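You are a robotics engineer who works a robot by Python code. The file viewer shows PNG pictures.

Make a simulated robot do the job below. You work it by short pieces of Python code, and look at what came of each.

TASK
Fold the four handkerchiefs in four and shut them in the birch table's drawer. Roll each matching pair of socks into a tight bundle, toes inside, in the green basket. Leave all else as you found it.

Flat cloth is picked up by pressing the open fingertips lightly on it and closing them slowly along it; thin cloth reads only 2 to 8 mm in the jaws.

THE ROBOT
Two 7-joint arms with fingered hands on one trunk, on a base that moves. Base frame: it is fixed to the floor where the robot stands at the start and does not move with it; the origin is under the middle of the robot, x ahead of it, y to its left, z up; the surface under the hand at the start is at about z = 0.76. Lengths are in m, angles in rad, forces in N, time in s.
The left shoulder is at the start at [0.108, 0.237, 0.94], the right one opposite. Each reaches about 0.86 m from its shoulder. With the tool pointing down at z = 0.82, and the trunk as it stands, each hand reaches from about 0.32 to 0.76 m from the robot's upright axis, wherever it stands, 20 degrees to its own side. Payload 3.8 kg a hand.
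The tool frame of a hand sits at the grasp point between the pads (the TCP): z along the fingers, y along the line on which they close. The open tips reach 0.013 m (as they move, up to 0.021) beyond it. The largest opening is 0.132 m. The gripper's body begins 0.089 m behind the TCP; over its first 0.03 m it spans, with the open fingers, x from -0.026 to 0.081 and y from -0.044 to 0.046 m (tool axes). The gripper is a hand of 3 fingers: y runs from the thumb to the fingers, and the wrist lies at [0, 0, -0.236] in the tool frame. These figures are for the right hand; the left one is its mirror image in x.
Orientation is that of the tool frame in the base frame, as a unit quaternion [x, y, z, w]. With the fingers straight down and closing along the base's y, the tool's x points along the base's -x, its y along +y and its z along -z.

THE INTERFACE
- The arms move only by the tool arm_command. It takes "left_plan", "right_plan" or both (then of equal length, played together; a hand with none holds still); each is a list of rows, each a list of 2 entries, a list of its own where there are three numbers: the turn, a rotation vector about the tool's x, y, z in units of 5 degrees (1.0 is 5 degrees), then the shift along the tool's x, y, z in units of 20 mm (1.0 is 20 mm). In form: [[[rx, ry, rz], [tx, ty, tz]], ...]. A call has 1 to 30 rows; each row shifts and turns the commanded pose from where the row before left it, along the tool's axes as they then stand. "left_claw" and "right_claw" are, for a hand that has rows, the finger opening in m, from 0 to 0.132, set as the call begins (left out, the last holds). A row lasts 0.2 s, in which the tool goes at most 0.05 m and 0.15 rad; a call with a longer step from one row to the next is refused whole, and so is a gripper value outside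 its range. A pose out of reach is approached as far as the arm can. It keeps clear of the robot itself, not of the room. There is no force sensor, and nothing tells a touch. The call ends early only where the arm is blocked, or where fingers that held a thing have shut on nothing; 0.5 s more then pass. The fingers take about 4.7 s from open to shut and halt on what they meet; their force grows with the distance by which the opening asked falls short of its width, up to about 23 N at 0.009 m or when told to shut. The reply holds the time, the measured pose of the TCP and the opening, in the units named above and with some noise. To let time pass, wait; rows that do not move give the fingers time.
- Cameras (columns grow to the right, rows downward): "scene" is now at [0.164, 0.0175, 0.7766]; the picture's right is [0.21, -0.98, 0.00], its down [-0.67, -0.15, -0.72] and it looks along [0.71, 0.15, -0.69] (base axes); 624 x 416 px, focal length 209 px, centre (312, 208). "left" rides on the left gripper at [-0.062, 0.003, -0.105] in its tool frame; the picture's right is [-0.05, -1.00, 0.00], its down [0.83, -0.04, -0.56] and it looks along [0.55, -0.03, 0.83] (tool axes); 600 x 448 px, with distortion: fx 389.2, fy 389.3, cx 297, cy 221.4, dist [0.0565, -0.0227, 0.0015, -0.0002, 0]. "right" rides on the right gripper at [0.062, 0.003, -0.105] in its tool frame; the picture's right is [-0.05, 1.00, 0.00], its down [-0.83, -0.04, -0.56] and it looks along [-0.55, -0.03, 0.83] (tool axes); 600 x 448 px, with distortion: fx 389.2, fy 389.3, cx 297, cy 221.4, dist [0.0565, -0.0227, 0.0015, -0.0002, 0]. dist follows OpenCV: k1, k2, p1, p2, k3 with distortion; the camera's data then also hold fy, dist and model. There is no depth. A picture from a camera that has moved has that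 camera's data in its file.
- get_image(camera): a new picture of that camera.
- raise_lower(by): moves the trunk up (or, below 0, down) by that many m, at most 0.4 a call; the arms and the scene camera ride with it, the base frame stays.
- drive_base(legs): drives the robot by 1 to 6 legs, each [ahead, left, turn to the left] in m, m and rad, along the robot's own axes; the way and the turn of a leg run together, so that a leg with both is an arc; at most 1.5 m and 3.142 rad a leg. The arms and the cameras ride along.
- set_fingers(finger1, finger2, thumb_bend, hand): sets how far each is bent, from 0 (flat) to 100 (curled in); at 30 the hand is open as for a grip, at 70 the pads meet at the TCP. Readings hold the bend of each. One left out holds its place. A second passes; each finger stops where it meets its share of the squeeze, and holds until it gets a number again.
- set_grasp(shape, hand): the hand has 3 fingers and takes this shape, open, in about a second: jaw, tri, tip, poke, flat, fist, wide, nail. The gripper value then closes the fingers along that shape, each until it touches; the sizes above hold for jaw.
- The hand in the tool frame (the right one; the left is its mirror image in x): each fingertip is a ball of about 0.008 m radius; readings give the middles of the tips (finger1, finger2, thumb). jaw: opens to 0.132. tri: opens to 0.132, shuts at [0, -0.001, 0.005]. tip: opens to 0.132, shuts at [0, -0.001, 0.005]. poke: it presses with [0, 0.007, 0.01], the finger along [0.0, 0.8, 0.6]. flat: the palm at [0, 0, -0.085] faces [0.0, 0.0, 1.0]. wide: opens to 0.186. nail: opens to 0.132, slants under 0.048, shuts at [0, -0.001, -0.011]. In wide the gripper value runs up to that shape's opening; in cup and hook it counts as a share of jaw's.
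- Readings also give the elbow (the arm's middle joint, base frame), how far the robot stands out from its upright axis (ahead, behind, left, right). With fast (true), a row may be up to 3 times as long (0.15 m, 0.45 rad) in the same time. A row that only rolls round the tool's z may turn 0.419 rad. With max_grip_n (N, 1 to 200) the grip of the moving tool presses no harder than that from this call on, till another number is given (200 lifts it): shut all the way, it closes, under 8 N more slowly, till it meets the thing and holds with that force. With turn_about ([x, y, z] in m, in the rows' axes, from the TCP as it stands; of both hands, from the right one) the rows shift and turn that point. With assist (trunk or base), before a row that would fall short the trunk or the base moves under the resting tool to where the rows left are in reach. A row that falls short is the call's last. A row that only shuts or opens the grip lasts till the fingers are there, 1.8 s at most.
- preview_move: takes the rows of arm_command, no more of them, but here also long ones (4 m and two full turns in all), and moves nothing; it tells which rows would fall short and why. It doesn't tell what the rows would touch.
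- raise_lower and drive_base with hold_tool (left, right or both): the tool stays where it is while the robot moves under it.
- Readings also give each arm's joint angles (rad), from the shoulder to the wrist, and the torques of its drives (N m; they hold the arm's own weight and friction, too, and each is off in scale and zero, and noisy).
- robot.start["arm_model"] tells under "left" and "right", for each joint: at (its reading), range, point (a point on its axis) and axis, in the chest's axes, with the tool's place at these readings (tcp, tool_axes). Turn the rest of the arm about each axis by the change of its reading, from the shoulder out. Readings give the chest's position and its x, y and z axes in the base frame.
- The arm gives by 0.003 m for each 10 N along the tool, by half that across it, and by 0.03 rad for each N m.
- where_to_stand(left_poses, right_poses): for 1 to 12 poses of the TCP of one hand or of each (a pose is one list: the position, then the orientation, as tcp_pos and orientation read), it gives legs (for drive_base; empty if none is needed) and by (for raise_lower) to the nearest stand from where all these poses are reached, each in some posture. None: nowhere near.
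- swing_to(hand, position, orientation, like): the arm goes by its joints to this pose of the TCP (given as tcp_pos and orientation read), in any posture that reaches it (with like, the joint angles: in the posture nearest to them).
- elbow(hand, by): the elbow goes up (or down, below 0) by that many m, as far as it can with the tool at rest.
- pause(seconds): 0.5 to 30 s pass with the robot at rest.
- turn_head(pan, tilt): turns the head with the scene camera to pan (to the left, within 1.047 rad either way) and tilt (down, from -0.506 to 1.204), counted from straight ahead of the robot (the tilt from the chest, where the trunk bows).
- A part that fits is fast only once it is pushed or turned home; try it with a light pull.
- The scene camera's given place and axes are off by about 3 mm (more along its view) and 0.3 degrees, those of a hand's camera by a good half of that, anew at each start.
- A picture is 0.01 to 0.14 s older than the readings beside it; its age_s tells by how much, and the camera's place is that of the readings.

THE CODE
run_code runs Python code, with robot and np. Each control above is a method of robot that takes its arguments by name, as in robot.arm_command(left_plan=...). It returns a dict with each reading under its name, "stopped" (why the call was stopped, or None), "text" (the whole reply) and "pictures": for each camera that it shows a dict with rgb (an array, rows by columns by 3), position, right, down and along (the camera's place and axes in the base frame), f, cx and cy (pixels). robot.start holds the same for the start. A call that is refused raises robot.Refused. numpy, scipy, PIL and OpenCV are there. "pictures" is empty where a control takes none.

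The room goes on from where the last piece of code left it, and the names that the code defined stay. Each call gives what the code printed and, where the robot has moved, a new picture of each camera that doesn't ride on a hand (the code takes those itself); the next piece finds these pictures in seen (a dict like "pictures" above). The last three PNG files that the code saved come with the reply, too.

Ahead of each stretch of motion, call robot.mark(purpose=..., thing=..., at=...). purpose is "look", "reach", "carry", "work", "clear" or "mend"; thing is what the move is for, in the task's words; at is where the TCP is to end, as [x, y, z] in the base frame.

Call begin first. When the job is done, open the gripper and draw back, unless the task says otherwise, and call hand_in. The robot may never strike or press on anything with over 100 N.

Request:
begin()

```text
The code runs in /workdir/runs/start0.
t: 0.0
left_tcp_pos: [0.4822, 0.4116, 0.8113]
left_orientation: [0.002, 1.0, 0.0, -0.002]
left_opening: 0.132
left_shape: jaw
left_bend: [30.0, 30.0, 30.0]
left_fingertips: [[-0.0126, 0.0736, 0.005], [0.0122, 0.0743, 0.0051], [-0.0006, -0.0745, 0.0041]]
left_joint angles: [1.489, 1.775, -0.646, 1.822, -1.349, 1.705, -1.04]
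left_joint torques: [6.75, 8.45, 5.92, -0.58, 0.07, -0.04, 0.06]
left_elbow: [0.2149, 0.537, 1.003]
right_tcp_pos: [0.4381, -0.0562, 0.8547]
right_orientation: [0.004, 1.0, -0.003, 0.0]
right_opening: 0.132
right_shape: jaw
right_bend: [30.0, 30.0, 30.0]
right_fingertips: [[0.0129, 0.0734, 0.0045], [-0.012, 0.0748, 0.005], [0.0, -0.0747, 0.0042]]
right_joint angles: [2.353, 0.981, -1.216, 1.96, 1.904, -1.698, -0.023]
right_joint torques: [12.75, 2.4, 6.35, -1.29, 0.04, 0.01, 0.0]
right_elbow: [0.4009, -0.348, 1.0451]
trunk travel left (down, up): [-0.243, 0.238]
robot x, y, heading: [0.0003, -0.0005, -0.001]
stands out: [0.57, 0.3, 0.61, 0.41]
chest position: [0.065, -0.0001, 0.9493]
chest axes: [[0.8122, 0.0, -0.5834], [0.0, 1.0, 0.0], [0.5834, 0.0, 0.8122]]
head pan, tilt: [0.213, 0.759]
at 0 s; pictures: scene
```

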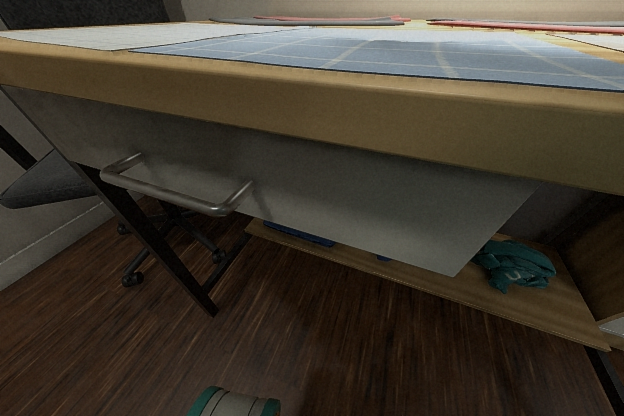

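```python
from PIL import Image
import json
print({k:(v if k not in('pictures',) else None) for k,v in robot.start.items() if k!='text'})
for c in ['left','right']:
    r=robot.get_image(camera=c)
    p=r['pictures'][c]
    print({k:v for k,v in p.items() if k!='rgb'})
    Image.fromarray(p['rgb']).save(f'{c}.png')
print([m for m in dir(robot) if not m.startswith('_')])
```

```text
{'stopped': None, 't': 0.0, 'left_tcp_pos': [0.4822, 0.4116, 0.8113], 'left_orientation': [0.002, 1.0, 0.0, -0.002], 'left_opening': 0.132, 'left_shape': 'jaw', 'left_bend': [30.0, 30.0, 30.0], 'left_fingertips': [[-0.0126, 0.0736, 0.005], [0.0122, 0.0743, 0.0051], [-0.0006, -0.0745, 0.0041]], 'left_joint angles': [1.489, 1.775, -0.646, 1.822, -1.349, 1.705, -1.04], 'left_joint torques': [6.75, 8.45, 5.92, -0.58, 0.07, -0.04, 0.06], 'left_elbow': [0.2149, 0.537, 1.003], 'right_tcp_pos': [0.4381, -0.0562, 0.8547], 'right_orientation': [0.004, 1.0, -0.003, 0.0], 'right_opening': 0.132, 'right_shape': 'jaw', 'right_bend': [30.0, 30.0, 30.0], 'right_fingertips': [[0.0129, 0.0734, 0.0045], [-0.012, 0.0748, 0.005], [0.0, -0.0747, 0.0042]], 'right_joint angles': [2.353, 0.981, -1.216, 1.96, 1.904, -1.698, -0.023], 'right_joint torques': [12.75, 2.4, 6.35, -1.29, 0.04, 0.01, 0.0], 'right_elbow': [0.4009, -0.348, 1.0451], 'trunk travel left (down, up)': [-0.243, 0.238], 'robot x, y, heading': [0.0003, -0.0005, -0.001], 'stands out': [0.57, 0.3, 0.61, 0.41], 'chest position': [0.065, -0.0001, 0.9493], 'chest axes': [[0.8122, 0.0, -0.5834], [0.0, 1.0, 0.0], [0.5834, 0.0, 0.8122]], 'head pan, tilt': [0.213, 0.759], 'pictures': None, 'arm_model': {'left': {'at': [1.48859, 1.7743, -0.64525, 1.82195, -1.34914, 1.70484, -1.03952], 'range': [[-1.15192, 2.96706], [-0.40143, 2.56563], [-2.56563, 2.56563], [0.03491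, 2.51327], [-2.86234, 2.86234], [-2.00713, 2.00713], [-3.00197, 3.00197]], 'point': [[0.02, 0.1739, 0.0], [0.0403, 0.2374, 0.0179], [0.0496, 0.3296, 0.0456], [0.0909, 0.5365, 0.1309], [0.1573, 0.5138, 0.2017], [0.2822, 0.4117, 0.3239], [0.3141, 0.4117, 0.2791]], 'axis': [[0.0, -0.9553, -0.2955], [0.0821, -0.2945, 0.9521], [-0.0959, -0.9532, -0.2866], [0.7432, 0.1229, -0.6576], [-0.6175, 0.5044, -0.6036], [0.4145, 0.8608, 0.2952], [-0.58, -0.0001, 0.8146]], 'slides': [False, False, False, False, False, False, False], 'tcp': [0.4193, 0.4117, 0.1313], 'tool_axes': [[-0.8146, 0.0027, -0.58], [0.0021, 1.0, 0.0016], [0.58, 0.0001, -0.8146]]}, 'right': {'at': [2.35253, 0.9814, -1.21719, 1.9607, 1.90415, -1.69873, -0.02304], 'range': [[-1.15192, 2.96706], [-0.40143, 2.56563], [-2.56563, 2.56563], [0.03491, 2.51327], [-2.86234, 2.86234], [-2.00713, 2.00713], [-3.00197, 3.00197]], 'point': [[0.02, -0.1739, 0.0], [0.0345, -0.2326, 0.0332], [0.0878, -0.2752, 0.1018], [0.2174, -0.3481, 0.2741], [0.2299, -0.2557, 0.3093], [0.2203, -0.0549, 0.3328], [0.2524, -0.0552, 0.2882]], 'axis': [[0.0, -0.9553, 0.2955], [0.7045, -0.2097, -0.678], [0.5512, -0.44, 0.7089], [-0.8157, -0.1057, 0.5687], [-0.0474, 0.9921, 0.1164], [0.8117, -0.0297, 0.5833], [0.5834, -0.0054, -0.8121]], 'slides': [False, False, False, False, False, False, False], 'tcp': [0.3582, -0.0562, 0.1409], 'tool_axes': [[-0.8121, 0.0067, -0.5835], [0.0086, 1.0, -0.0005], [0.5834, -0.0054, -0.8121]]}}}
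{'position': array([0.5446, 0.4154, 0.9161]), 'right': array([ 4.870e-02, -9.988e-01,  1.000e-04]), 'down': array([-0.8288, -0.0403,  0.558 ]), 'along': array([-0.5573, -0.0273, -0.8298]), 'f': 389.2, 'cx': 297.0, 'cy': 221.4, 'fy': 389.3, 'dist': array([ 0.0565, -0.0227,  0.0015, -0.0002,  0.    ]), 'model': 'radial', 'age_s': 0.026}
{'position': array([ 0.376 , -0.0526,  0.9604]), 'right': array([ 0.0594,  0.9983, -0.0058]), 'down': array([ 0.8298, -0.0461,  0.5561]), 'along': array([ 0.5549, -0.0379, -0.8311]), 'f': 389.2, 'cx': 297.0, 'cy': 221.4, 'fy': 389.3, 'dist': array([ 0.0565, -0.0227,  0.0015, -0.0002,  0.    ]), 'model': 'radial', 'age_s': 0.025}
['Refused', 'start']
at 0 s; pictures: left.png, right.png
```

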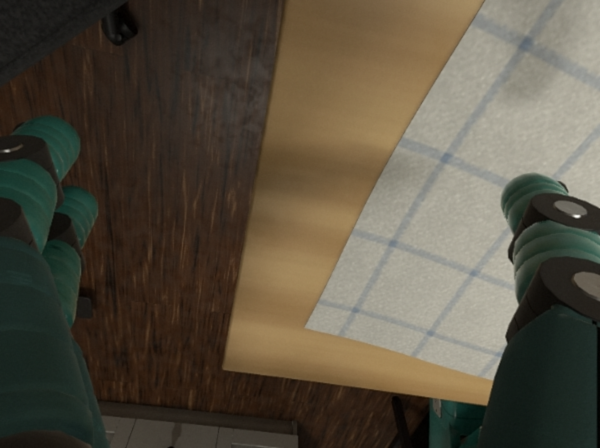

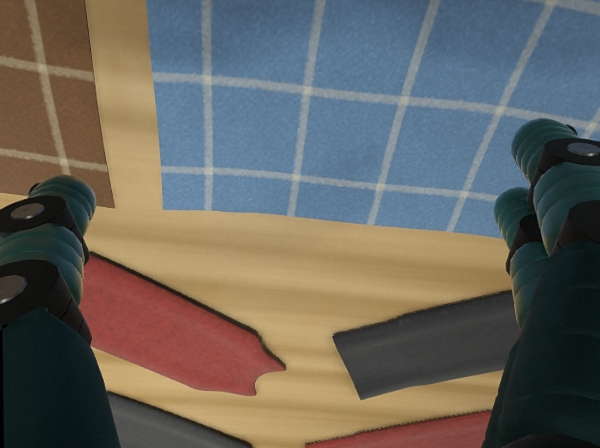

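```python
def brief(r):
    for k in ['stopped','t','left_tcp_pos','left_orientation','left_opening','right_tcp_pos','right_orientation','right_opening','trunk travel left (down, up)','robot x, y, heading','chest position','chest axes','head pan, tilt','stands out']:
        if k in r: print(k, r[k])
robot.mark(purpose='look',thing='handkerchiefs, socks and basket',at=[0.44,-0.056,1.09])
r=robot.raise_lower(by=0.235)
brief(r)
```

```text
stopped None
t 3.5
left_tcp_pos [0.4833, 0.4118, 1.0438]
left_orientation [0.002, 1.0, -0.001, -0.002]
left_opening 0.132
right_tcp_pos [0.4391, -0.0561, 1.0872]
right_orientation [0.003, 1.0, -0.004, -0.001]
right_opening 0.132
trunk travel left (down, up) [-0.478, 0.003]
robot x, y, heading [0.0004, -0.0005, -0.001]
chest position [-0.0143, 0.0002, 1.1813]
chest axes [[0.9907, 0.0, -0.1362], [0.0, 1.0, -0.0001], [0.1362, 0.0001, 0.9907]]
head pan, tilt [0.213, 0.759]
stands out [0.57, 0.28, 0.57, 0.39]
at 3 s; pictures: scene
```

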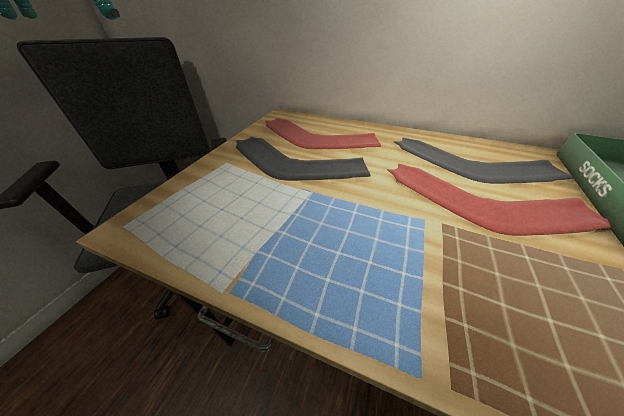

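```python
import pickle, cv2
P={}
P['s0']=seen['scene']
print({k:v for k,v in P['s0'].items() if k!='rgb'})
robot.mark(purpose='look',thing='fourth handkerchief and green basket',at=[0.44,-0.056,1.09])
r=robot.turn_head(pan=-0.5,tilt=0.76)
P['s1']=r['pictures']['scene'] if r['pictures'] else robot.get_image(camera='scene')['pictures']['scene']
print({k:v for k,v in P['s1'].items() if k!='rgb'})
for c in ['left','right']:
    p=robot.get_image(camera=c)['pictures'][c]
    P[c+'1']=p
    Image.fromarray(p['rgb']).save(f'{c}.png')
```

```text
{'position': array([0.1894, 0.0176, 1.0438]), 'right': array([ 0.2118, -0.9773,  0.    ]), 'down': array([-0.6737, -0.1459, -0.7245]), 'along': array([ 0.708 ,  0.1534, -0.6893]), 'f': 209.1, 'cx': 312.0, 'cy': 208.0, 'age_s': 0.026}
{'position': array([ 0.1806, -0.0394,  1.044 ]), 'right': array([-0.4773, -0.8787,  0.    ]), 'down': array([-0.6053,  0.3288, -0.7249]), 'along': array([ 0.637 , -0.346 , -0.6889]), 'f': 209.1, 'cx': 312.0, 'cy': 208.0, 'age_s': 0.042}
at 5 s; pictures: scene, left.png, right.png
```

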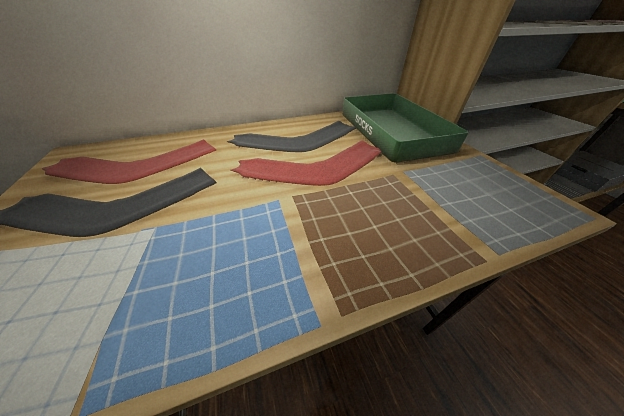

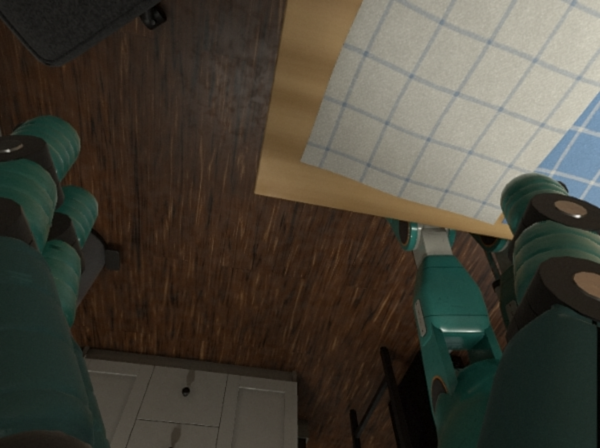

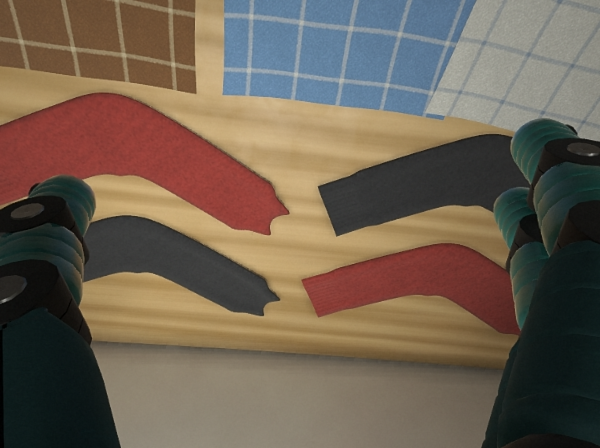

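```python
def cam_R(p): return np.array([p['right'],p['down'],p['along']],float)
def proj(p,X):
    X=np.atleast_2d(X).astype(float)
    c=(X-p['position'])@cam_R(p).T
    x=c[:,0]/c[:,2]; y=c[:,1]/c[:,2]
    fy=p.get('fy',p['f'])
    if 'dist' in p:
        k1,k2,p1,p2,k3=p['dist']; r2=x*x+y*y
        rad=1+k1*r2+k2*r2*r2+k3*r2**3
        bad=r2>1.6
        x,y=x*rad+2*p1*x*y+p2*(r2+2*x*x), y*rad+p1*(r2+2*y*y)+2*p2*x*y
        x[bad]=1e3
    u=x*p['f']+p['cx']; v=y*fy+p['cy']
    u[c[:,2]<=0]=-1e4
    return np.stack([u,v],1)
def ray(p,uv):
    uv=np.atleast_2d(uv).astype(float)
    fy=p.get('fy',p['f'])
    K=np.array([[p['f'],0,p['cx']],[0,fy,p['cy']],[0,0,1]])
    n=cv2.undistortPoints(uv.reshape(-1,1,2),K,np.array(p.get('dist',np.zeros(5)),float)).reshape(-1,2)
    d=np.c_[n,np.ones(len(n))]@cam_R(p)
    return d/np.linalg.norm(d,axis=1,keepdims=True)
def unproj(p,uv,z):
    d=ray(p,uv); t=(z-p['position'][2])/d[:,2]
    return p['position']+d*t[:,None]
def tri(obs):
    A=np.zeros((3,3));b=np.zeros(3)
    for p,uv in obs:
        d=ray(p,uv)[0]; M=np.eye(3)-np.outer(d,d); A+=M; b+=M@p['position']
    X=np.linalg.solve(A,b)
    return X,[np.round(proj(p,X)[0]-uv,1) for p,uv in obs]
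def ortho(p,z,xr=(0.2,1.0),yr=(-0.95,0.6),s=700,grid=0.05,gain=1.0):
    H=int((xr[1]-xr[0])*s);W=int((yr[1]-yr[0])*s)
    xs=xr[1]-(np.arange(H)+.5)/s; ys=yr[1]-(np.arange(W)+.5)/s
    XX,YY=np.meshgrid(xs,ys,indexing='ij')
    uv=proj(p,np.c_[XX.ravel(),YY.ravel(),np.full(XX.size,z)]).astype(np.float32)
    im=cv2.remap(np.ascontiguousarray(p['rgb']),uv[:,0].reshape(H,W),uv[:,1].reshape(H,W),cv2.INTER_CUBIC)
    im=np.clip(im.astype(float)*gain,0,255).astype(np.uint8)
    if grid:
        ov=im.copy()
        for x in np.arange(np.ceil(xr[0]/grid)*grid,xr[1],grid):
            v=int((xr[1]-x)*s); cv2.line(ov,(0,v),(W,v),(255,255,0),1)
        for y in np.arange(np.ceil(yr[0]/grid)*grid,yr[1],grid):
            u=int((yr[1]-y)*s); cv2.line(ov,(u,0),(u,H),(255,255,0),1)
        im=cv2.addWeighted(ov,0.3,im,0.7,0)
        g2=grid*(2 if grid*s<45 else 1)
        for x in np.arange(np.ceil(xr[0]/g2)*g2,xr[1],g2):
            cv2.putText(im,f'{x:.2f}',(2,int((xr[1]-x)*s)+4),cv2.FONT_HERSHEY_SIMPLEX,0.4,(0,255,255),1)
        for y in np.arange(np.ceil(yr[0]/g2)*g2,yr[1],g2):
            cv2.putText(im,f'{y:.2f}',(int((yr[1]-y)*s)-14,12),cv2.FONT_HERSHEY_SIMPLEX,0.4,(0,255,255),1)
    return im
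def save(im,n): Image.fromarray(im).save(n+'.png')
def big(p,n,k=2,box=None,gain=1.0):
    im=p['rgb']
    if box: im=im[box[1]:box[3],box[0]:box[2]]
    im=cv2.resize(im,None,fx=k,fy=k,interpolation=cv2.INTER_CUBIC)
    save(np.clip(im.astype(float)*gain,0,255).astype(np.uint8),n)
save(ortho(P['s0'],0.76),'o0');save(ortho(P['s1'],0.76),'o1');save(ortho(P['right1'],0.76),'o2')
```

```text
at 5 s; pictures: o0.png, o1.png, o2.png
```

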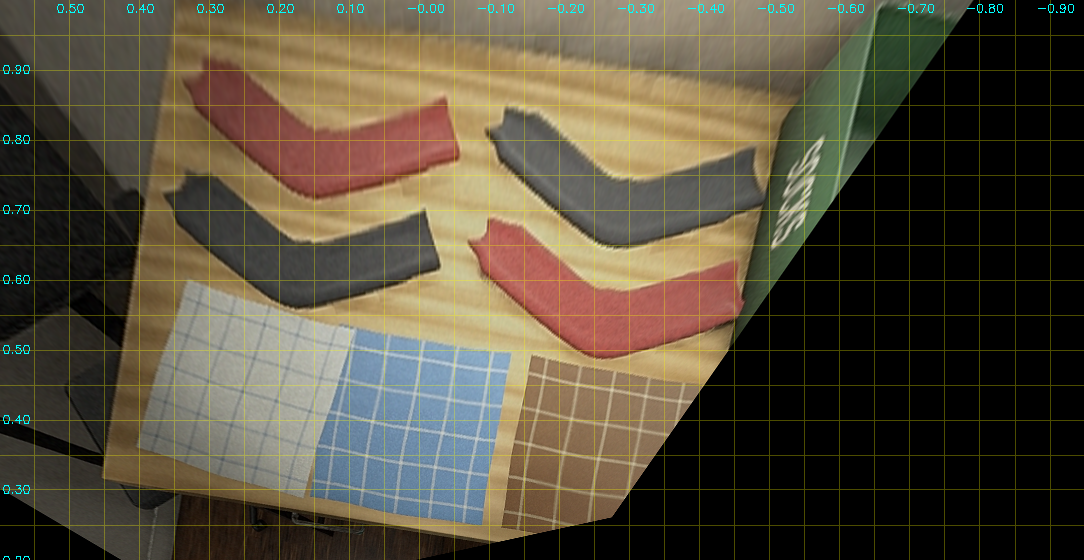

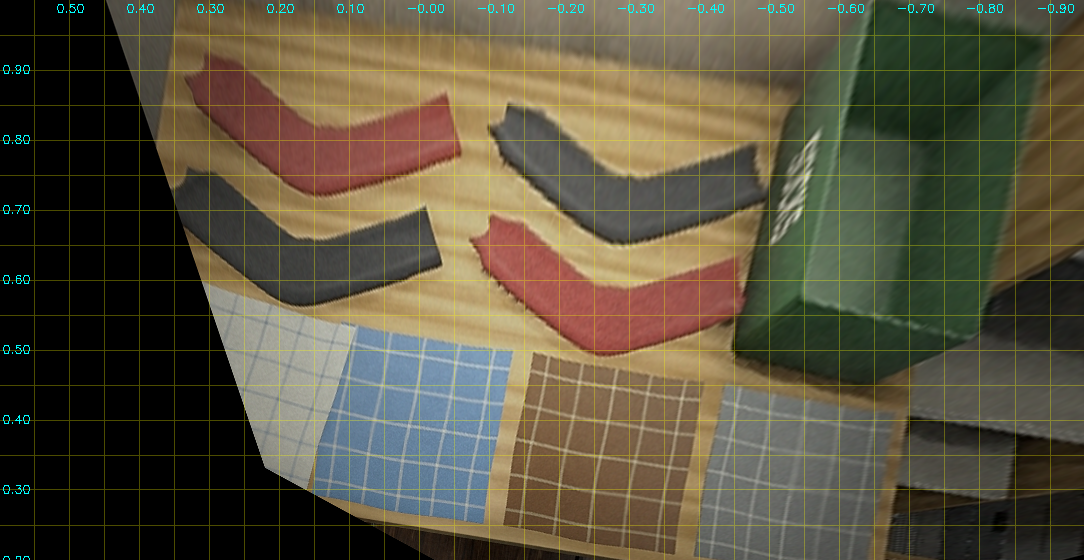

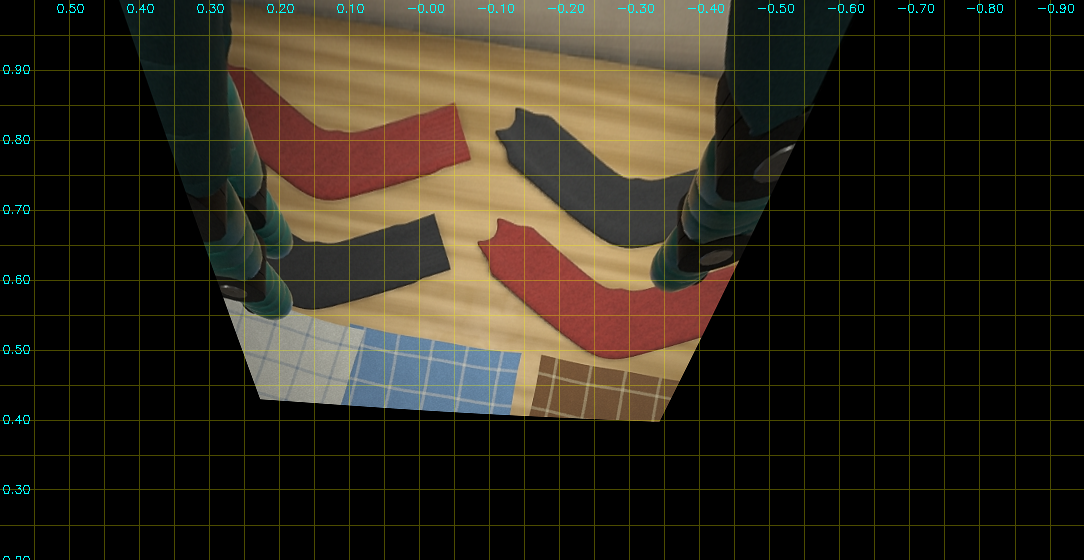

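```python
P['st']=robot.start['pictures']['scene']
big(P['st'],'a',2,gain=1.6)
big(P['s0'],'b',3,box=(60,140,460,416),gain=1.3)
big(P['right1'],'c',2,box=(0,0,600,400),gain=1.5)
```

```text
at 5 s; pictures: a.png, b.png, c.png
```

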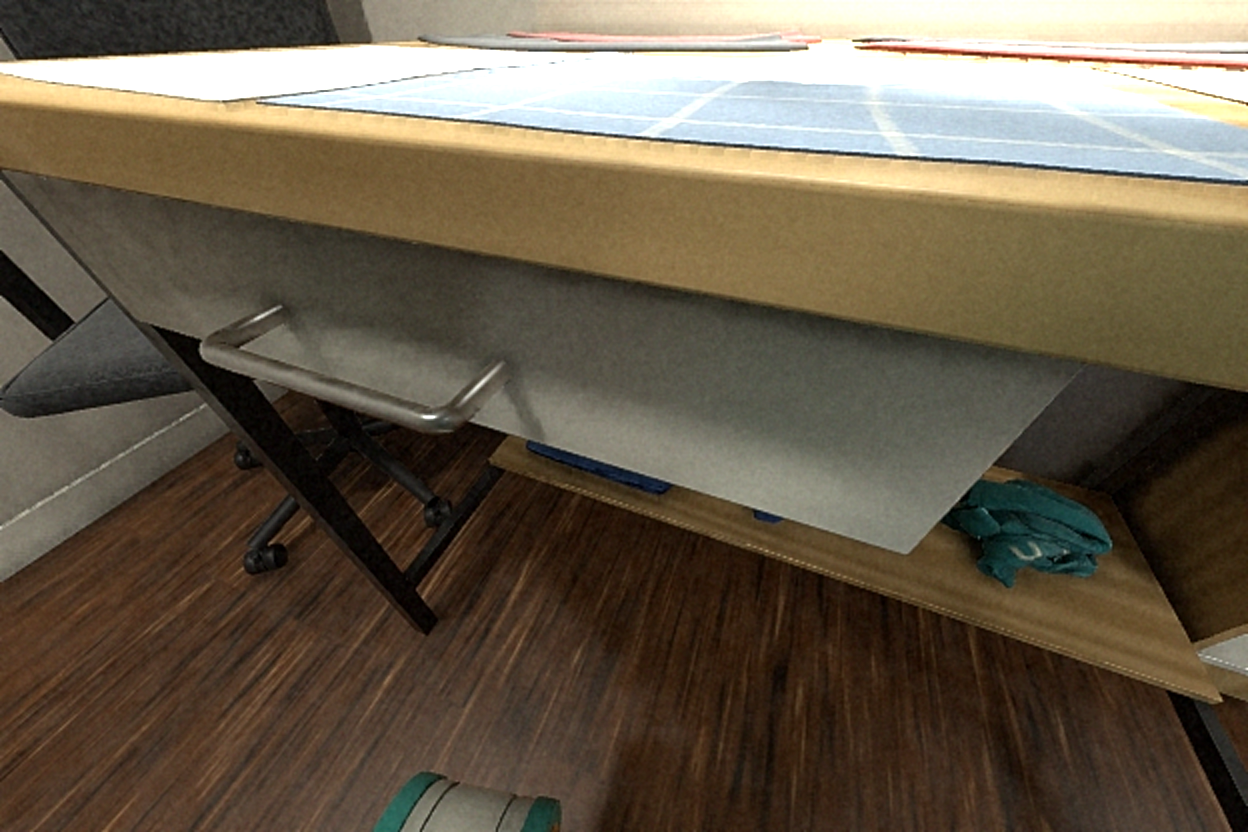

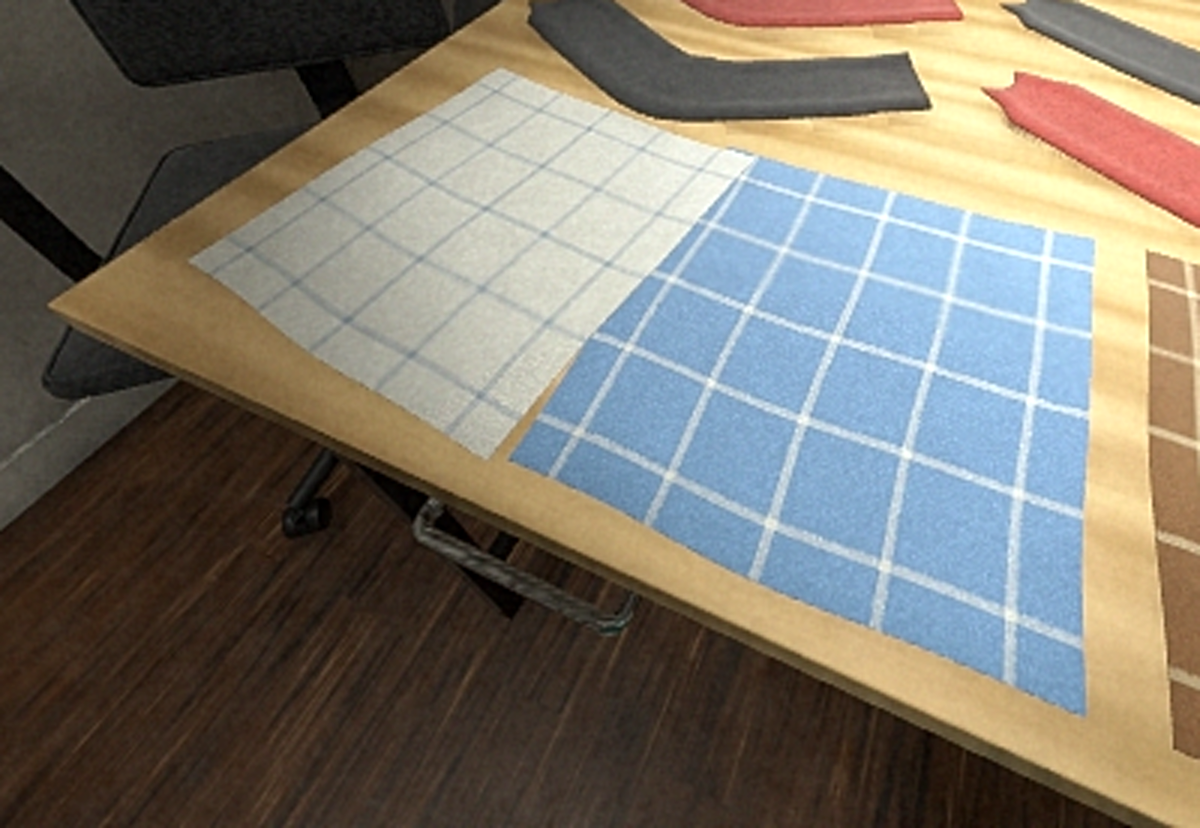

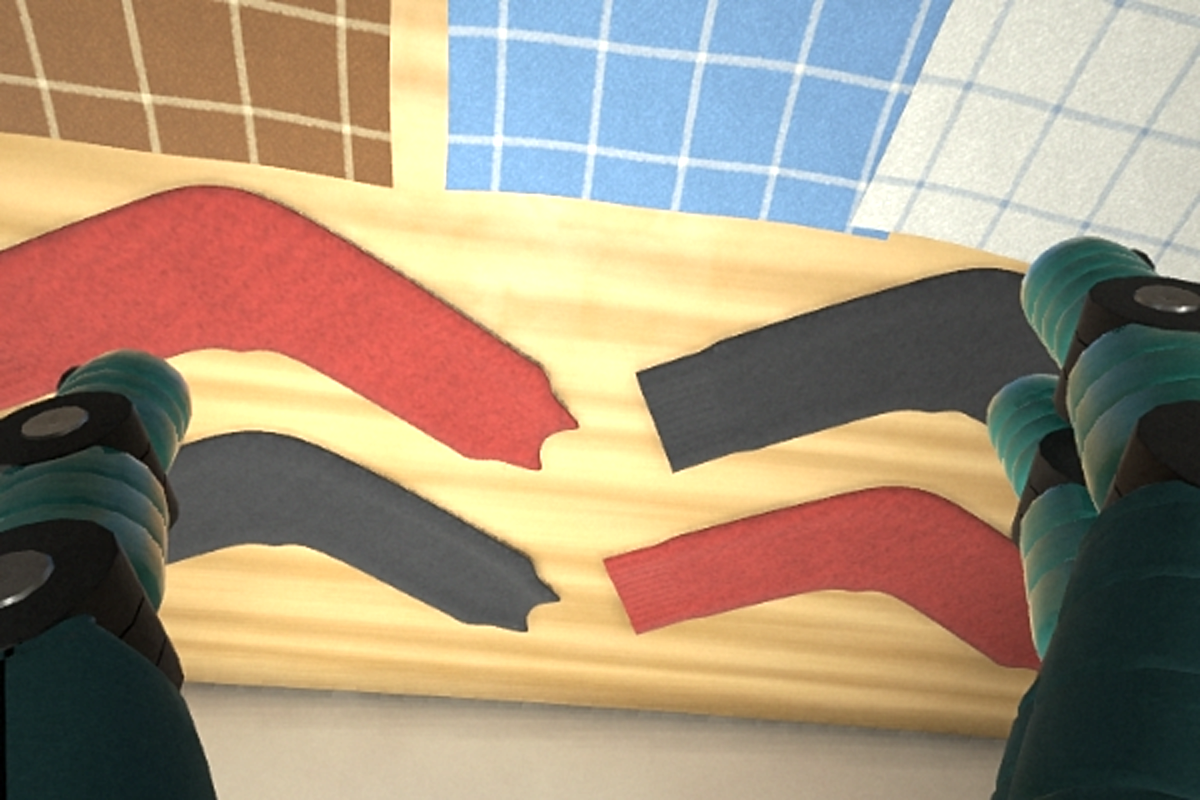

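```python
A=lambda u,v:np.array([(u+.5)/2-.5,(v+.5)/2-.5])
B=lambda u,v:np.array([60+(u+.5)/3-.5,140+(v+.5)/3-.5])
for n,a,b in [('blue NL',(258,102),(510,462)),('white NR',(226,101),(489,461)),('handle R',(440,421),(612,626)),('handle L',(212,349),(421,530))]:
    print(n,tri([(P['st'],A(*a)),(P['s0'],B(*b))]))
print('blue FR',tri([(P['right1'],A(446,189)),(P['s0'],B(1095,238))]))
print('white NL',tri([(P['left1'],np.array([302,161])),(P['s0'],B(190,260))]))
print('table NL',tri([(P['left1'],np.array([255,194])),(P['s0'],B(47,304))]))
P['right0']=None
for z in (0.75,0.755,0.76):
    print(z,unproj(P['s0'],[B(47,304),B(190,260),B(510,462),B(1086,715),B(1095,238)],z).round(4).tolist())
    print(z,unproj(P['left1'],[(255,194),(302,161)],z).round(4).tolist(),unproj(P['right1'],A(446,189),z).round(4))
```

```text
blue NL (array([0.29036122, 0.15554138, 0.75893701]), [array([-0.8,  0. ]), array([ 0.3, -0.1])])
white NR (array([0.28873516, 0.16509642, 0.75912407]), [array([-1., -0.]), array([ 0.3, -0.2])])
handle R (array([0.25541966, 0.10620728, 0.67130704]), [array([-1. ,  0.3]), array([ 0.5, -0.2])])
handle L (array([0.275611  , 0.22772754, 0.67136131]), [array([-0.6,  0.2]), array([ 0.2, -0.1])])
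blue FR (array([ 0.49846154, -0.13904071,  0.75653538]), [array([5.7, 1.7]), array([3.7, 1.1])])
white NL (array([0.36155632, 0.40084655, 0.76134177]), [array([-0.6,  0.7]), array([ 0.7, -0.1])])
table NL (array([0.31734049, 0.45251852, 0.76055577]), [array([-0.4,  0.5]), array([ 0.6, -0. ])])
0.75 [[0.3217, 0.4697, 0.75], [0.3679, 0.4172, 0.75], [0.2933, 0.1601, 0.75], [0.2518, -0.0922, 0.75], [0.5071, -0.1362, 0.75]]
0.75 [[0.3119, 0.4531, 0.75], [0.3571, 0.3999, 0.75]] [[ 0.4981 -0.1465  0.75  ]]
0.755 [[0.3195, 0.462, 0.755], [0.3649, 0.4104, 0.755], [0.2915, 0.1577, 0.755], [0.2507, -0.0903, 0.755], [0.5017, -0.1336, 0.755]]
0.755 [[0.3148, 0.4526, 0.755], [0.3594, 0.4001, 0.755]] [[ 0.4968 -0.1454  0.755 ]]
0.76 [[0.3172, 0.4543, 0.76], [0.3619, 0.4036, 0.76], [0.2897, 0.1553, 0.76], [0.2496, -0.0885, 0.76], [0.4963, -0.131, 0.76]]
0.76 [[0.3177, 0.4522, 0.76], [0.3618, 0.4003, 0.76]] [[ 0.4954 -0.1443  0.76  ]]
at 5 s; pictures: none, as the robot has not moved
```

```python
from scipy.spatial.transform import Rotation as Rot, Slerp
save(ortho(P['left1'],0.0,xr=(-1.6,0.9),yr=(-0.9,1.5),s=350,grid=0.2,gain=2.5),'a')
big(P['left1'],'b',2,gain=2.5)
TH=np.radians(-9.45)
U=np.array([np.cos(TH),np.sin(TH),0]);V=np.array([-np.sin(TH),np.cos(TH),0]);Z=np.array([0,0,1.])
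def T(u,v,z): return u*U+v*V+z*Z
def toT(X): X=np.asarray(X); return np.stack([X@U,X@V,X@Z],-1)
print(toT([[0.2554,0.1062,0.6713],[0.2756,0.2277,0.6713],[0.3173,0.4525,0.76]]))
def onplane(p,uv,n,d):
    r=ray(p,uv); t=(d-p['position']@n)/(r@n); return p['position']+r*t[:,None]
# handle posts: feet lie at v of the handle corners
print('post feet',toT(onplane(P['st'],[A(503,366),A(284,311)],Z,0.6713)))
for d in (0.265,0.27,0.275):
    print(d,toT(onplane(P['st'],[A(907,553),A(1085,365),A(140,322),A(2,172)],U,d)).round(3).tolist())
print('edge',toT(onplane(P['st'],[A(1085,365),A(600,273),A(2,170)],U,0.2387)).round(3).tolist())
r=robot.preview_move(right_plan=[[[0,0,9],[5,0,0]]])
print(r)
```

```text
[[0.23449739 0.14669211 0.6713    ]
 [0.23447456 0.26985984 0.6713    ]
 [0.23869946 0.49845573 0.76      ]]
post feet [[0.27159016 0.14372277 0.6713    ]
 [0.27008634 0.27070188 0.6713    ]]
0.265 [[0.265, -0.022, 0.639], [0.265, -0.022, 0.722], [0.265, 0.425, 0.634], [0.265, 0.428, 0.72]]
0.27 [[0.27, -0.025, 0.633], [0.27, -0.025, 0.719], [0.27, 0.443, 0.627], [0.27, 0.446, 0.717]]
0.275 [[0.275, -0.028, 0.626], [0.275, -0.028, 0.717], [0.275, 0.461, 0.62], [0.275, 0.464, 0.715]]
edge [[0.239, -0.006, 0.735], [0.239, 0.082, 0.736], [0.239, 0.331, 0.735]]
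{'stopped': None, 'text': 'every row is in reach\nright fingertips at the last pose, as now bent (base frame): [[0.382, 0.005, 1.084], [0.399, -0.012, 1.084], [0.285, -0.108, 1.086]]', 'every row is in reach': '', 'right fingertips at the last pose, as now bent (base frame)': [[0.382, 0.005, 1.084], [0.399, -0.012, 1.084], [0.285, -0.108, 1.086]], 'pictures': {}}
at 5 s; pictures: scene, a.png, b.png
```

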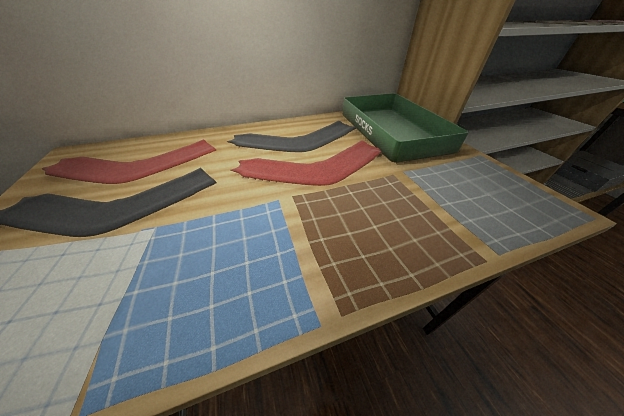

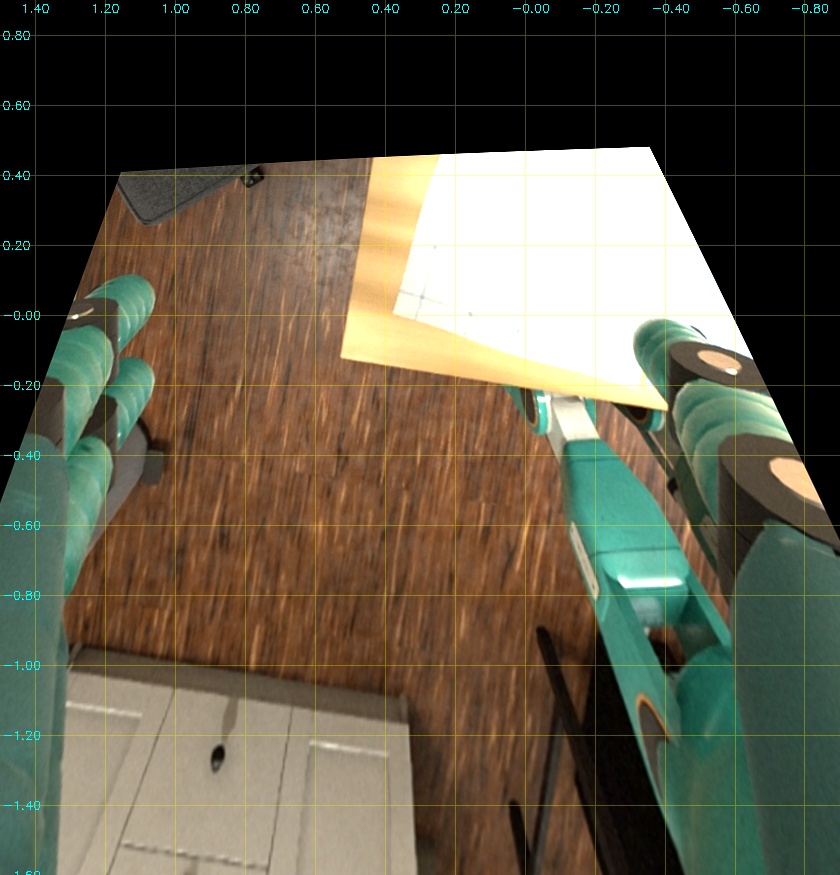

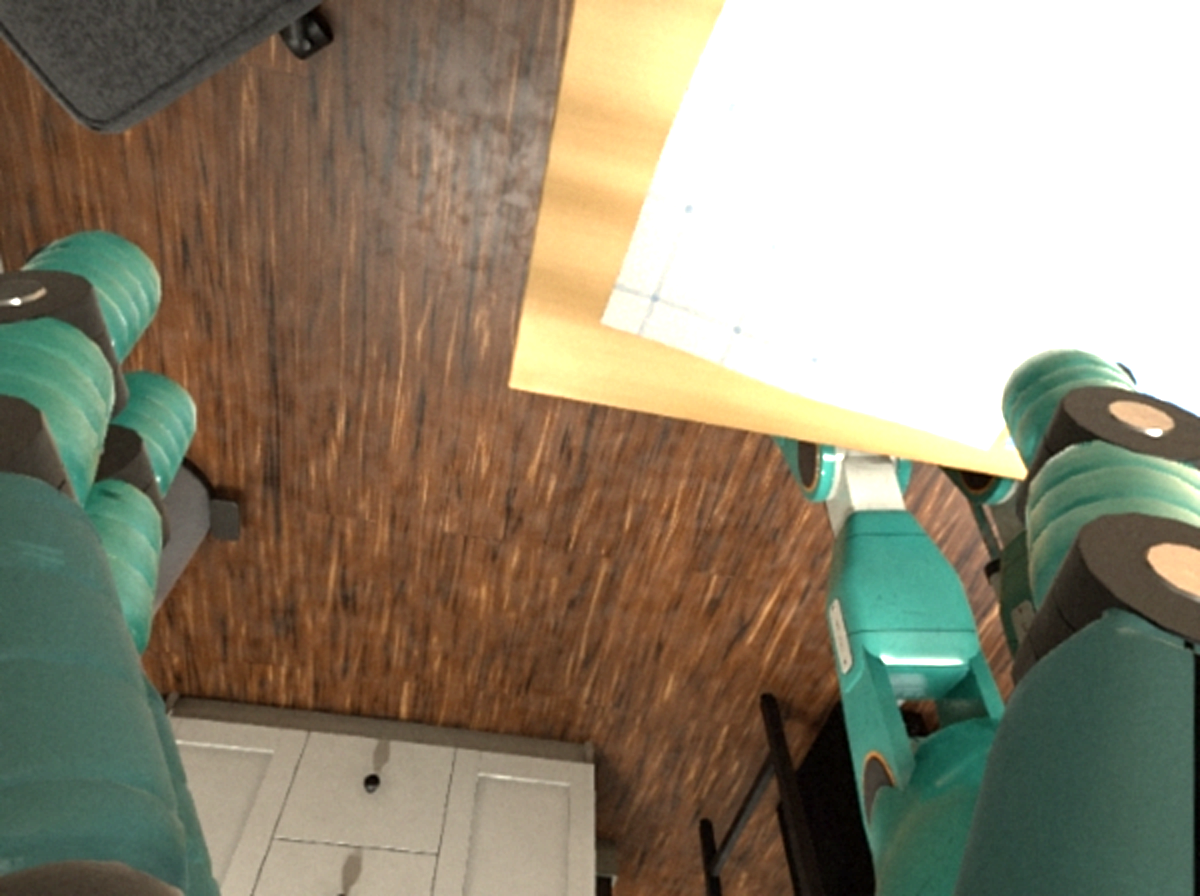

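```python
S={}   # latest readings
CMD={} # commanded poses (base frame)
def upd(r):
    for k,v in r.items():
        if k not in('pictures','text'): S[k]=v
    if r.get('stopped'): print('STOPPED:',r['stopped'])
    return r
def meas(h): return np.array(S[h+'_tcp_pos'],float),Rot.from_quat(S[h+'_orientation'])
def sync(*hs):
    for h in hs or ('left','right'): CMD[h]=meas(h)
MT=np.array([U,V,Z]).T
def mkR(y,z=(0,0,-1)):
    z=np.array(z,float);z/=np.linalg.norm(z);y=np.array(y,float);y=y-z*(y@z);y/=np.linalg.norm(y)
    return Rot.from_matrix(MT@np.array([np.cross(y,z),y,z]).T)
def yawR(deg): a=np.radians(deg); return mkR([np.cos(a),np.sin(a),0])   # closing direction (thumb->fingers) in table frame
def pose(u,v,z,R): return (T(u,v,z),R)
def rows_of(start,poses):
    p,R=start;out=[]
    for q,Q in poses:
        out.append([((R.inv()*Q).as_rotvec()/np.radians(5)).tolist(),(R.inv().apply(q-p)/0.02).tolist()]);p,R=q,Q
    return out
def status(hs=('left','right')):
    for h in hs:
        p,R=meas(h);M=MT.T@R.as_matrix()
        e=(toT(p-CMD[h][0])*1000).round(1) if h in CMD else None
        print(h,'uvz',toT(p).round(4),'err mm',e,'y',M[:,1].round(2),'z',M[:,2].round(2),'open',S[h+'_opening'],'q',S[h+'_joint angles'])
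def drive_to(u,v,head=TH,**kw):
    x,y,a=S['robot x, y, heading'];d=T(u,v,0)[:2]-[x,y];da=head-a
    # arc leg: the way runs along the turning axes
    if abs(da)>1e-4:
        M=np.array([[np.sin(da),np.cos(da)-1],[1-np.cos(da),np.sin(da)]])/da
    else: M=np.eye(2)
    Ra=np.array([[np.cos(a),-np.sin(a)],[np.sin(a),np.cos(a)]])
    l=np.linalg.solve(Ra@M,d)
    r=upd(robot.drive_base(legs=[[float(l[0]),float(l[1]),float(da)]],**kw));sync()
    x,y,a=S['robot x, y, heading'];print('base uv',toT([x,y,0]).round(3),'head',round(np.degrees(a-TH),1))
    return r
def shot(c='scene'):
    r=robot.get_image(camera=c);upd(r);return r['pictures'][c]
def orthoT(p,ur,vr,z=0.76,s=2000,grid=0.02,gain=1.3):
    q=dict(p)
    for k in('position','right','down','along'): q[k]=toT(p[k])
    return ortho(q,z,xr=ur,yr=vr,s=s,grid=grid,gain=gain)
upd(robot.get_image(camera='scene'))
print(S.keys())
S.setdefault('robot x, y, heading',[0.0004,-0.0005,-0.001])
robot.mark(purpose='reach',thing='white handkerchief',at=T(0.38,0.27,1.08).tolist())
drive_to(-0.07,0.32)
upd(robot.turn_head(pan=0.0,tilt=0.85))
sync();status()
p=shot();P['w0']=p
save(orthoT(p,(0.2,0.6),(0.1,0.55)),'a')
```

```text
dict_keys(['stopped', 'taken'])
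base uv [-0.069  0.327  0.   ] head 0.2
left uvz [0.4084 0.7396 1.0463] err mm [0. 0. 0.] y [-0.  1. -0.] z [-0.01 -0.   -1.  ] open 0.132 q [1.22, 1.318, -0.721, 1.475, -1.581, 1.855, -1.147]
right uvz [0.3666 0.2715 1.0898] err mm [0. 0. 0.] y [ 0.    1.   -0.01] z [ 0.   -0.01 -1.  ] open 0.132 q [1.693, 0.712, -0.991, 1.641, 1.689, -1.866, -0.253]
at 10 s; pictures: scene, a.png
```

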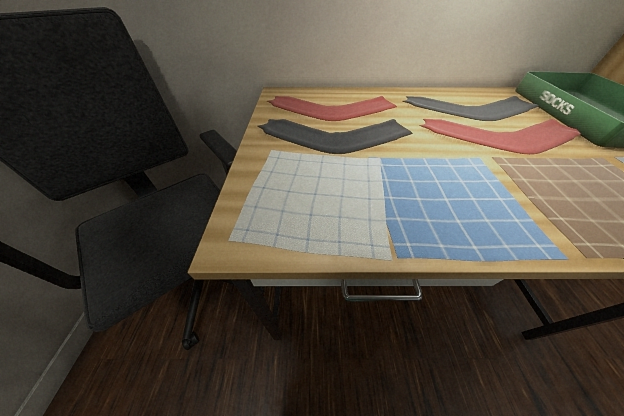

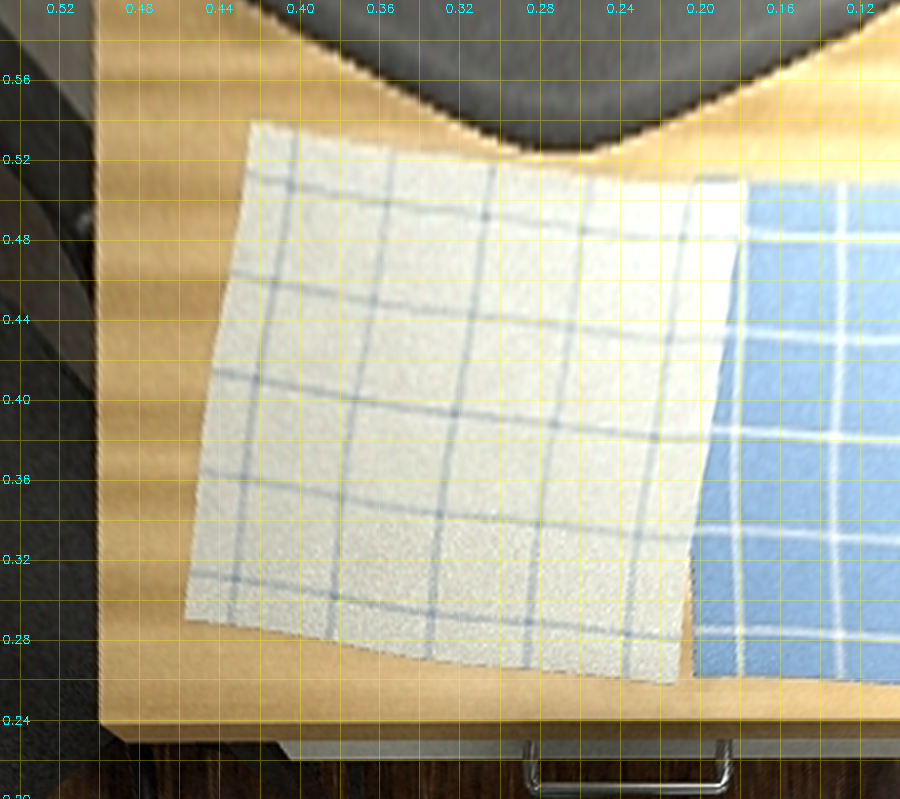

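```python
from scipy.interpolate import CubicSpline, PchipInterpolator
def spline(wps,ks):
    ps=PchipInterpolator(ks,np.array([w[0] for w in wps]))
    sl=Slerp(ks,Rot.concatenate([w[1] for w in wps]))
    return lambda s:(ps(np.clip(s,ks[0],ks[-1])),sl(float(np.clip(s,ks[0],ks[-1]))))
def make(W,v=0.04,w=0.13,n=None,ease=True,start=None):
    """W: {hand:[waypoints]} (equal counts) -> {hand:[poses per row]}"""
    start=start or CMD
    full={h:[start[h]]+list(x) for h,x in W.items()}
    m=len(next(iter(full.values())))
    cost=[max(max(np.linalg.norm(f[i+1][0]-f[i][0])/v,(f[i][1].inv()*f[i+1][1]).magnitude()/w) for f in full.values())+1e-3 for i in range(m-1)]
    ks=np.r_[0,np.cumsum(cost)]
    F={h:spline(f,ks) for h,f in full.items()}
    ss=np.linspace(0,ks[-1],400);PP={h:[F[h](s) for s in ss] for h in F}
    dc=np.max([[max(np.linalg.norm(b[0]-a[0])/v,(a[1].inv()*b[1]).magnitude()/w) for a,b in zip(x[:-1],x[1:])] for x in PP.values()],0)+1e-6
    C=np.r_[0,np.cumsum(dc)]
    N=max(int(np.ceil(C[-1]))+(2 if ease and C[-1]>2 else 0),n or 1)
    wt=np.ones(N)
    if ease and N>=4: wt[[0,-1]]=0.35;wt[[1,-2]]=np.minimum(wt[[1,-2]],0.75)
    cs=np.cumsum(wt)/wt.sum()*C[-1]
    return {h:[F[h](np.interp(c,C,ss)) for c in cs] for h in F}
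def preview(Q):
    N=len(next(iter(Q.values())));idx=np.unique(np.linspace(0,N-1,min(N,30)).round().astype(int))
    r=robot.preview_move(**{h+'_plan':rows_of(CMD[h],[q[i] for i in idx]) for h,q in Q.items()})
    return r['text']
def play(Q,claw=None,**kw):
    N=len(next(iter(Q.values())));k=int(np.ceil(N/30));sz=int(np.ceil(N/k))
    for i in range(0,N,sz):
        a={h+'_plan':rows_of(CMD[h],q[i:i+sz]) for h,q in Q.items()}
        if claw and i==0: a.update({h+'_claw':c for h,c in claw.items()})
        r=upd(robot.arm_command(**a,**kw))
        if r['stopped'] or 'short' in r['text']:
            print(r['text'][:900]);sync(*Q.keys());return r
        for h,q in Q.items(): CMD[h]=q[i:i+sz][-1]
    return r
def go(W,claw=None,check=True,v=0.04,w=0.13,n=None,ease=True,**kw):
    Q=make(W,v,w,n,ease)
    if check:
        t=preview(Q)
        if 'every row is in reach' not in t: print('NOT RUN:',t);return None
    return play(Q,claw,**kw)
def tips(h):
    p,R=meas(h);return p+R.apply(np.array(S[h+'_fingertips']))
Rw=yawR(172.3)
W={'left':[pose(0.47,0.50,0.90,yawR(150)),pose(0.503,0.393,0.805,Rw)],'right':[pose(0.44,0.225,0.92,yawR(150)),pose(0.479,0.2227,0.805,Rw)]}
Q=make(W);print(len(Q['left']));print(preview(Q))
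```

```text
14
every row is in reach
left fingertips at the last pose, as now bent (base frame): [[0.494, 0.338, 0.8], [0.487, 0.315, 0.8], [0.633, 0.283, 0.801]]
right fingertips at the last pose, as now bent (base frame): [[0.435, 0.152, 0.8], [0.442, 0.175, 0.8], [0.581, 0.119, 0.801]]
at 10 s; pictures: scene
```

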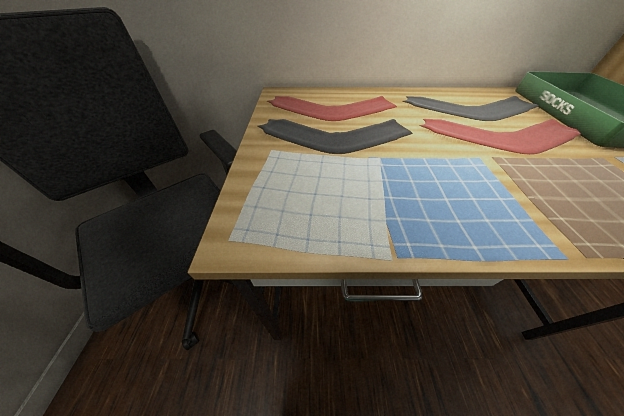

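```python
robot.mark(purpose='reach',thing='white handkerchief',at=T(0.479,0.2227,0.78).tolist())
r=play(Q,claw={'left':0.035,'right':0.035})
status();print(S['left_fingertips'],S['right_fingertips'],S['chest position'],S['left_elbow'],S['right_elbow'])
print(S['left_joint torques'],S['right_joint torques'])
def marks(p,pts,k=2,gain=1.3,box=None,rad=0.008):
    im=np.clip(cv2.resize(p['rgb'],None,fx=k,fy=k,interpolation=cv2.INTER_CUBIC).astype(float)*gain,0,255).astype(np.uint8)
    for X in pts:
        uv=proj(p,X)[0];d=(X-p['position'])@p['along']
        if d>0 and abs(uv).max()<3000: cv2.circle(im,tuple(((uv+.5)*k-.5).round().astype(int).tolist()),max(2,int(rad/d*p['f']*k)),(255,0,255),1)
    if box: im=im[box[1]*k:box[3]*k,box[0]*k:box[2]*k]
    return im
for c in('scene','left','right'): P['w1'+c]=shot(c)
save(marks(P['w1scene'],list(tips('left'))+list(tips('right')),k=5,box=(220,80,420,220)),'a')
save(marks(P['w1left'],tips('left')),'b');save(marks(P['w1right'],tips('right')),'c')
```

```text
left uvz [0.5036 0.3936 0.8056] err mm [0.6 0.6 0.6] y [-0.99  0.13  0.  ] z [-0.  0. -1.] open 0.035 q [1.347, 0.309, -1.065, 0.789, -1.948, 1.456, 0.565]
right uvz [0.4789 0.2227 0.805 ] err mm [-0.1 -0.  -0. ] y [-0.99  0.13 -0.  ] z [ 0.  0. -1.] open 0.0352 q [1.363, 0.534, -1.295, 1.093, 1.391, -1.363, -2.175]
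[[-0.0118, 0.0245, 0.0052], [0.012, 0.0257, 0.0051], [0.0001, -0.0268, 0.0039]] [[0.0121, 0.0244, 0.0057], [-0.0115, 0.0247, 0.0046], [0.0, -0.0264, 0.0047]] [-0.0325, 0.3355, 1.1815] [0.348, 0.5101, 1.0869] [0.2632, -0.0161, 1.108]
[16.6, 3.69, 3.95, 3.2, 0.14, 0.07, 0.09] [15.52, 4.81, 5.42, 0.89, -0.06, 0.08, 0.04]
at 13 s; pictures: scene, a.png, b.png, c.png
```

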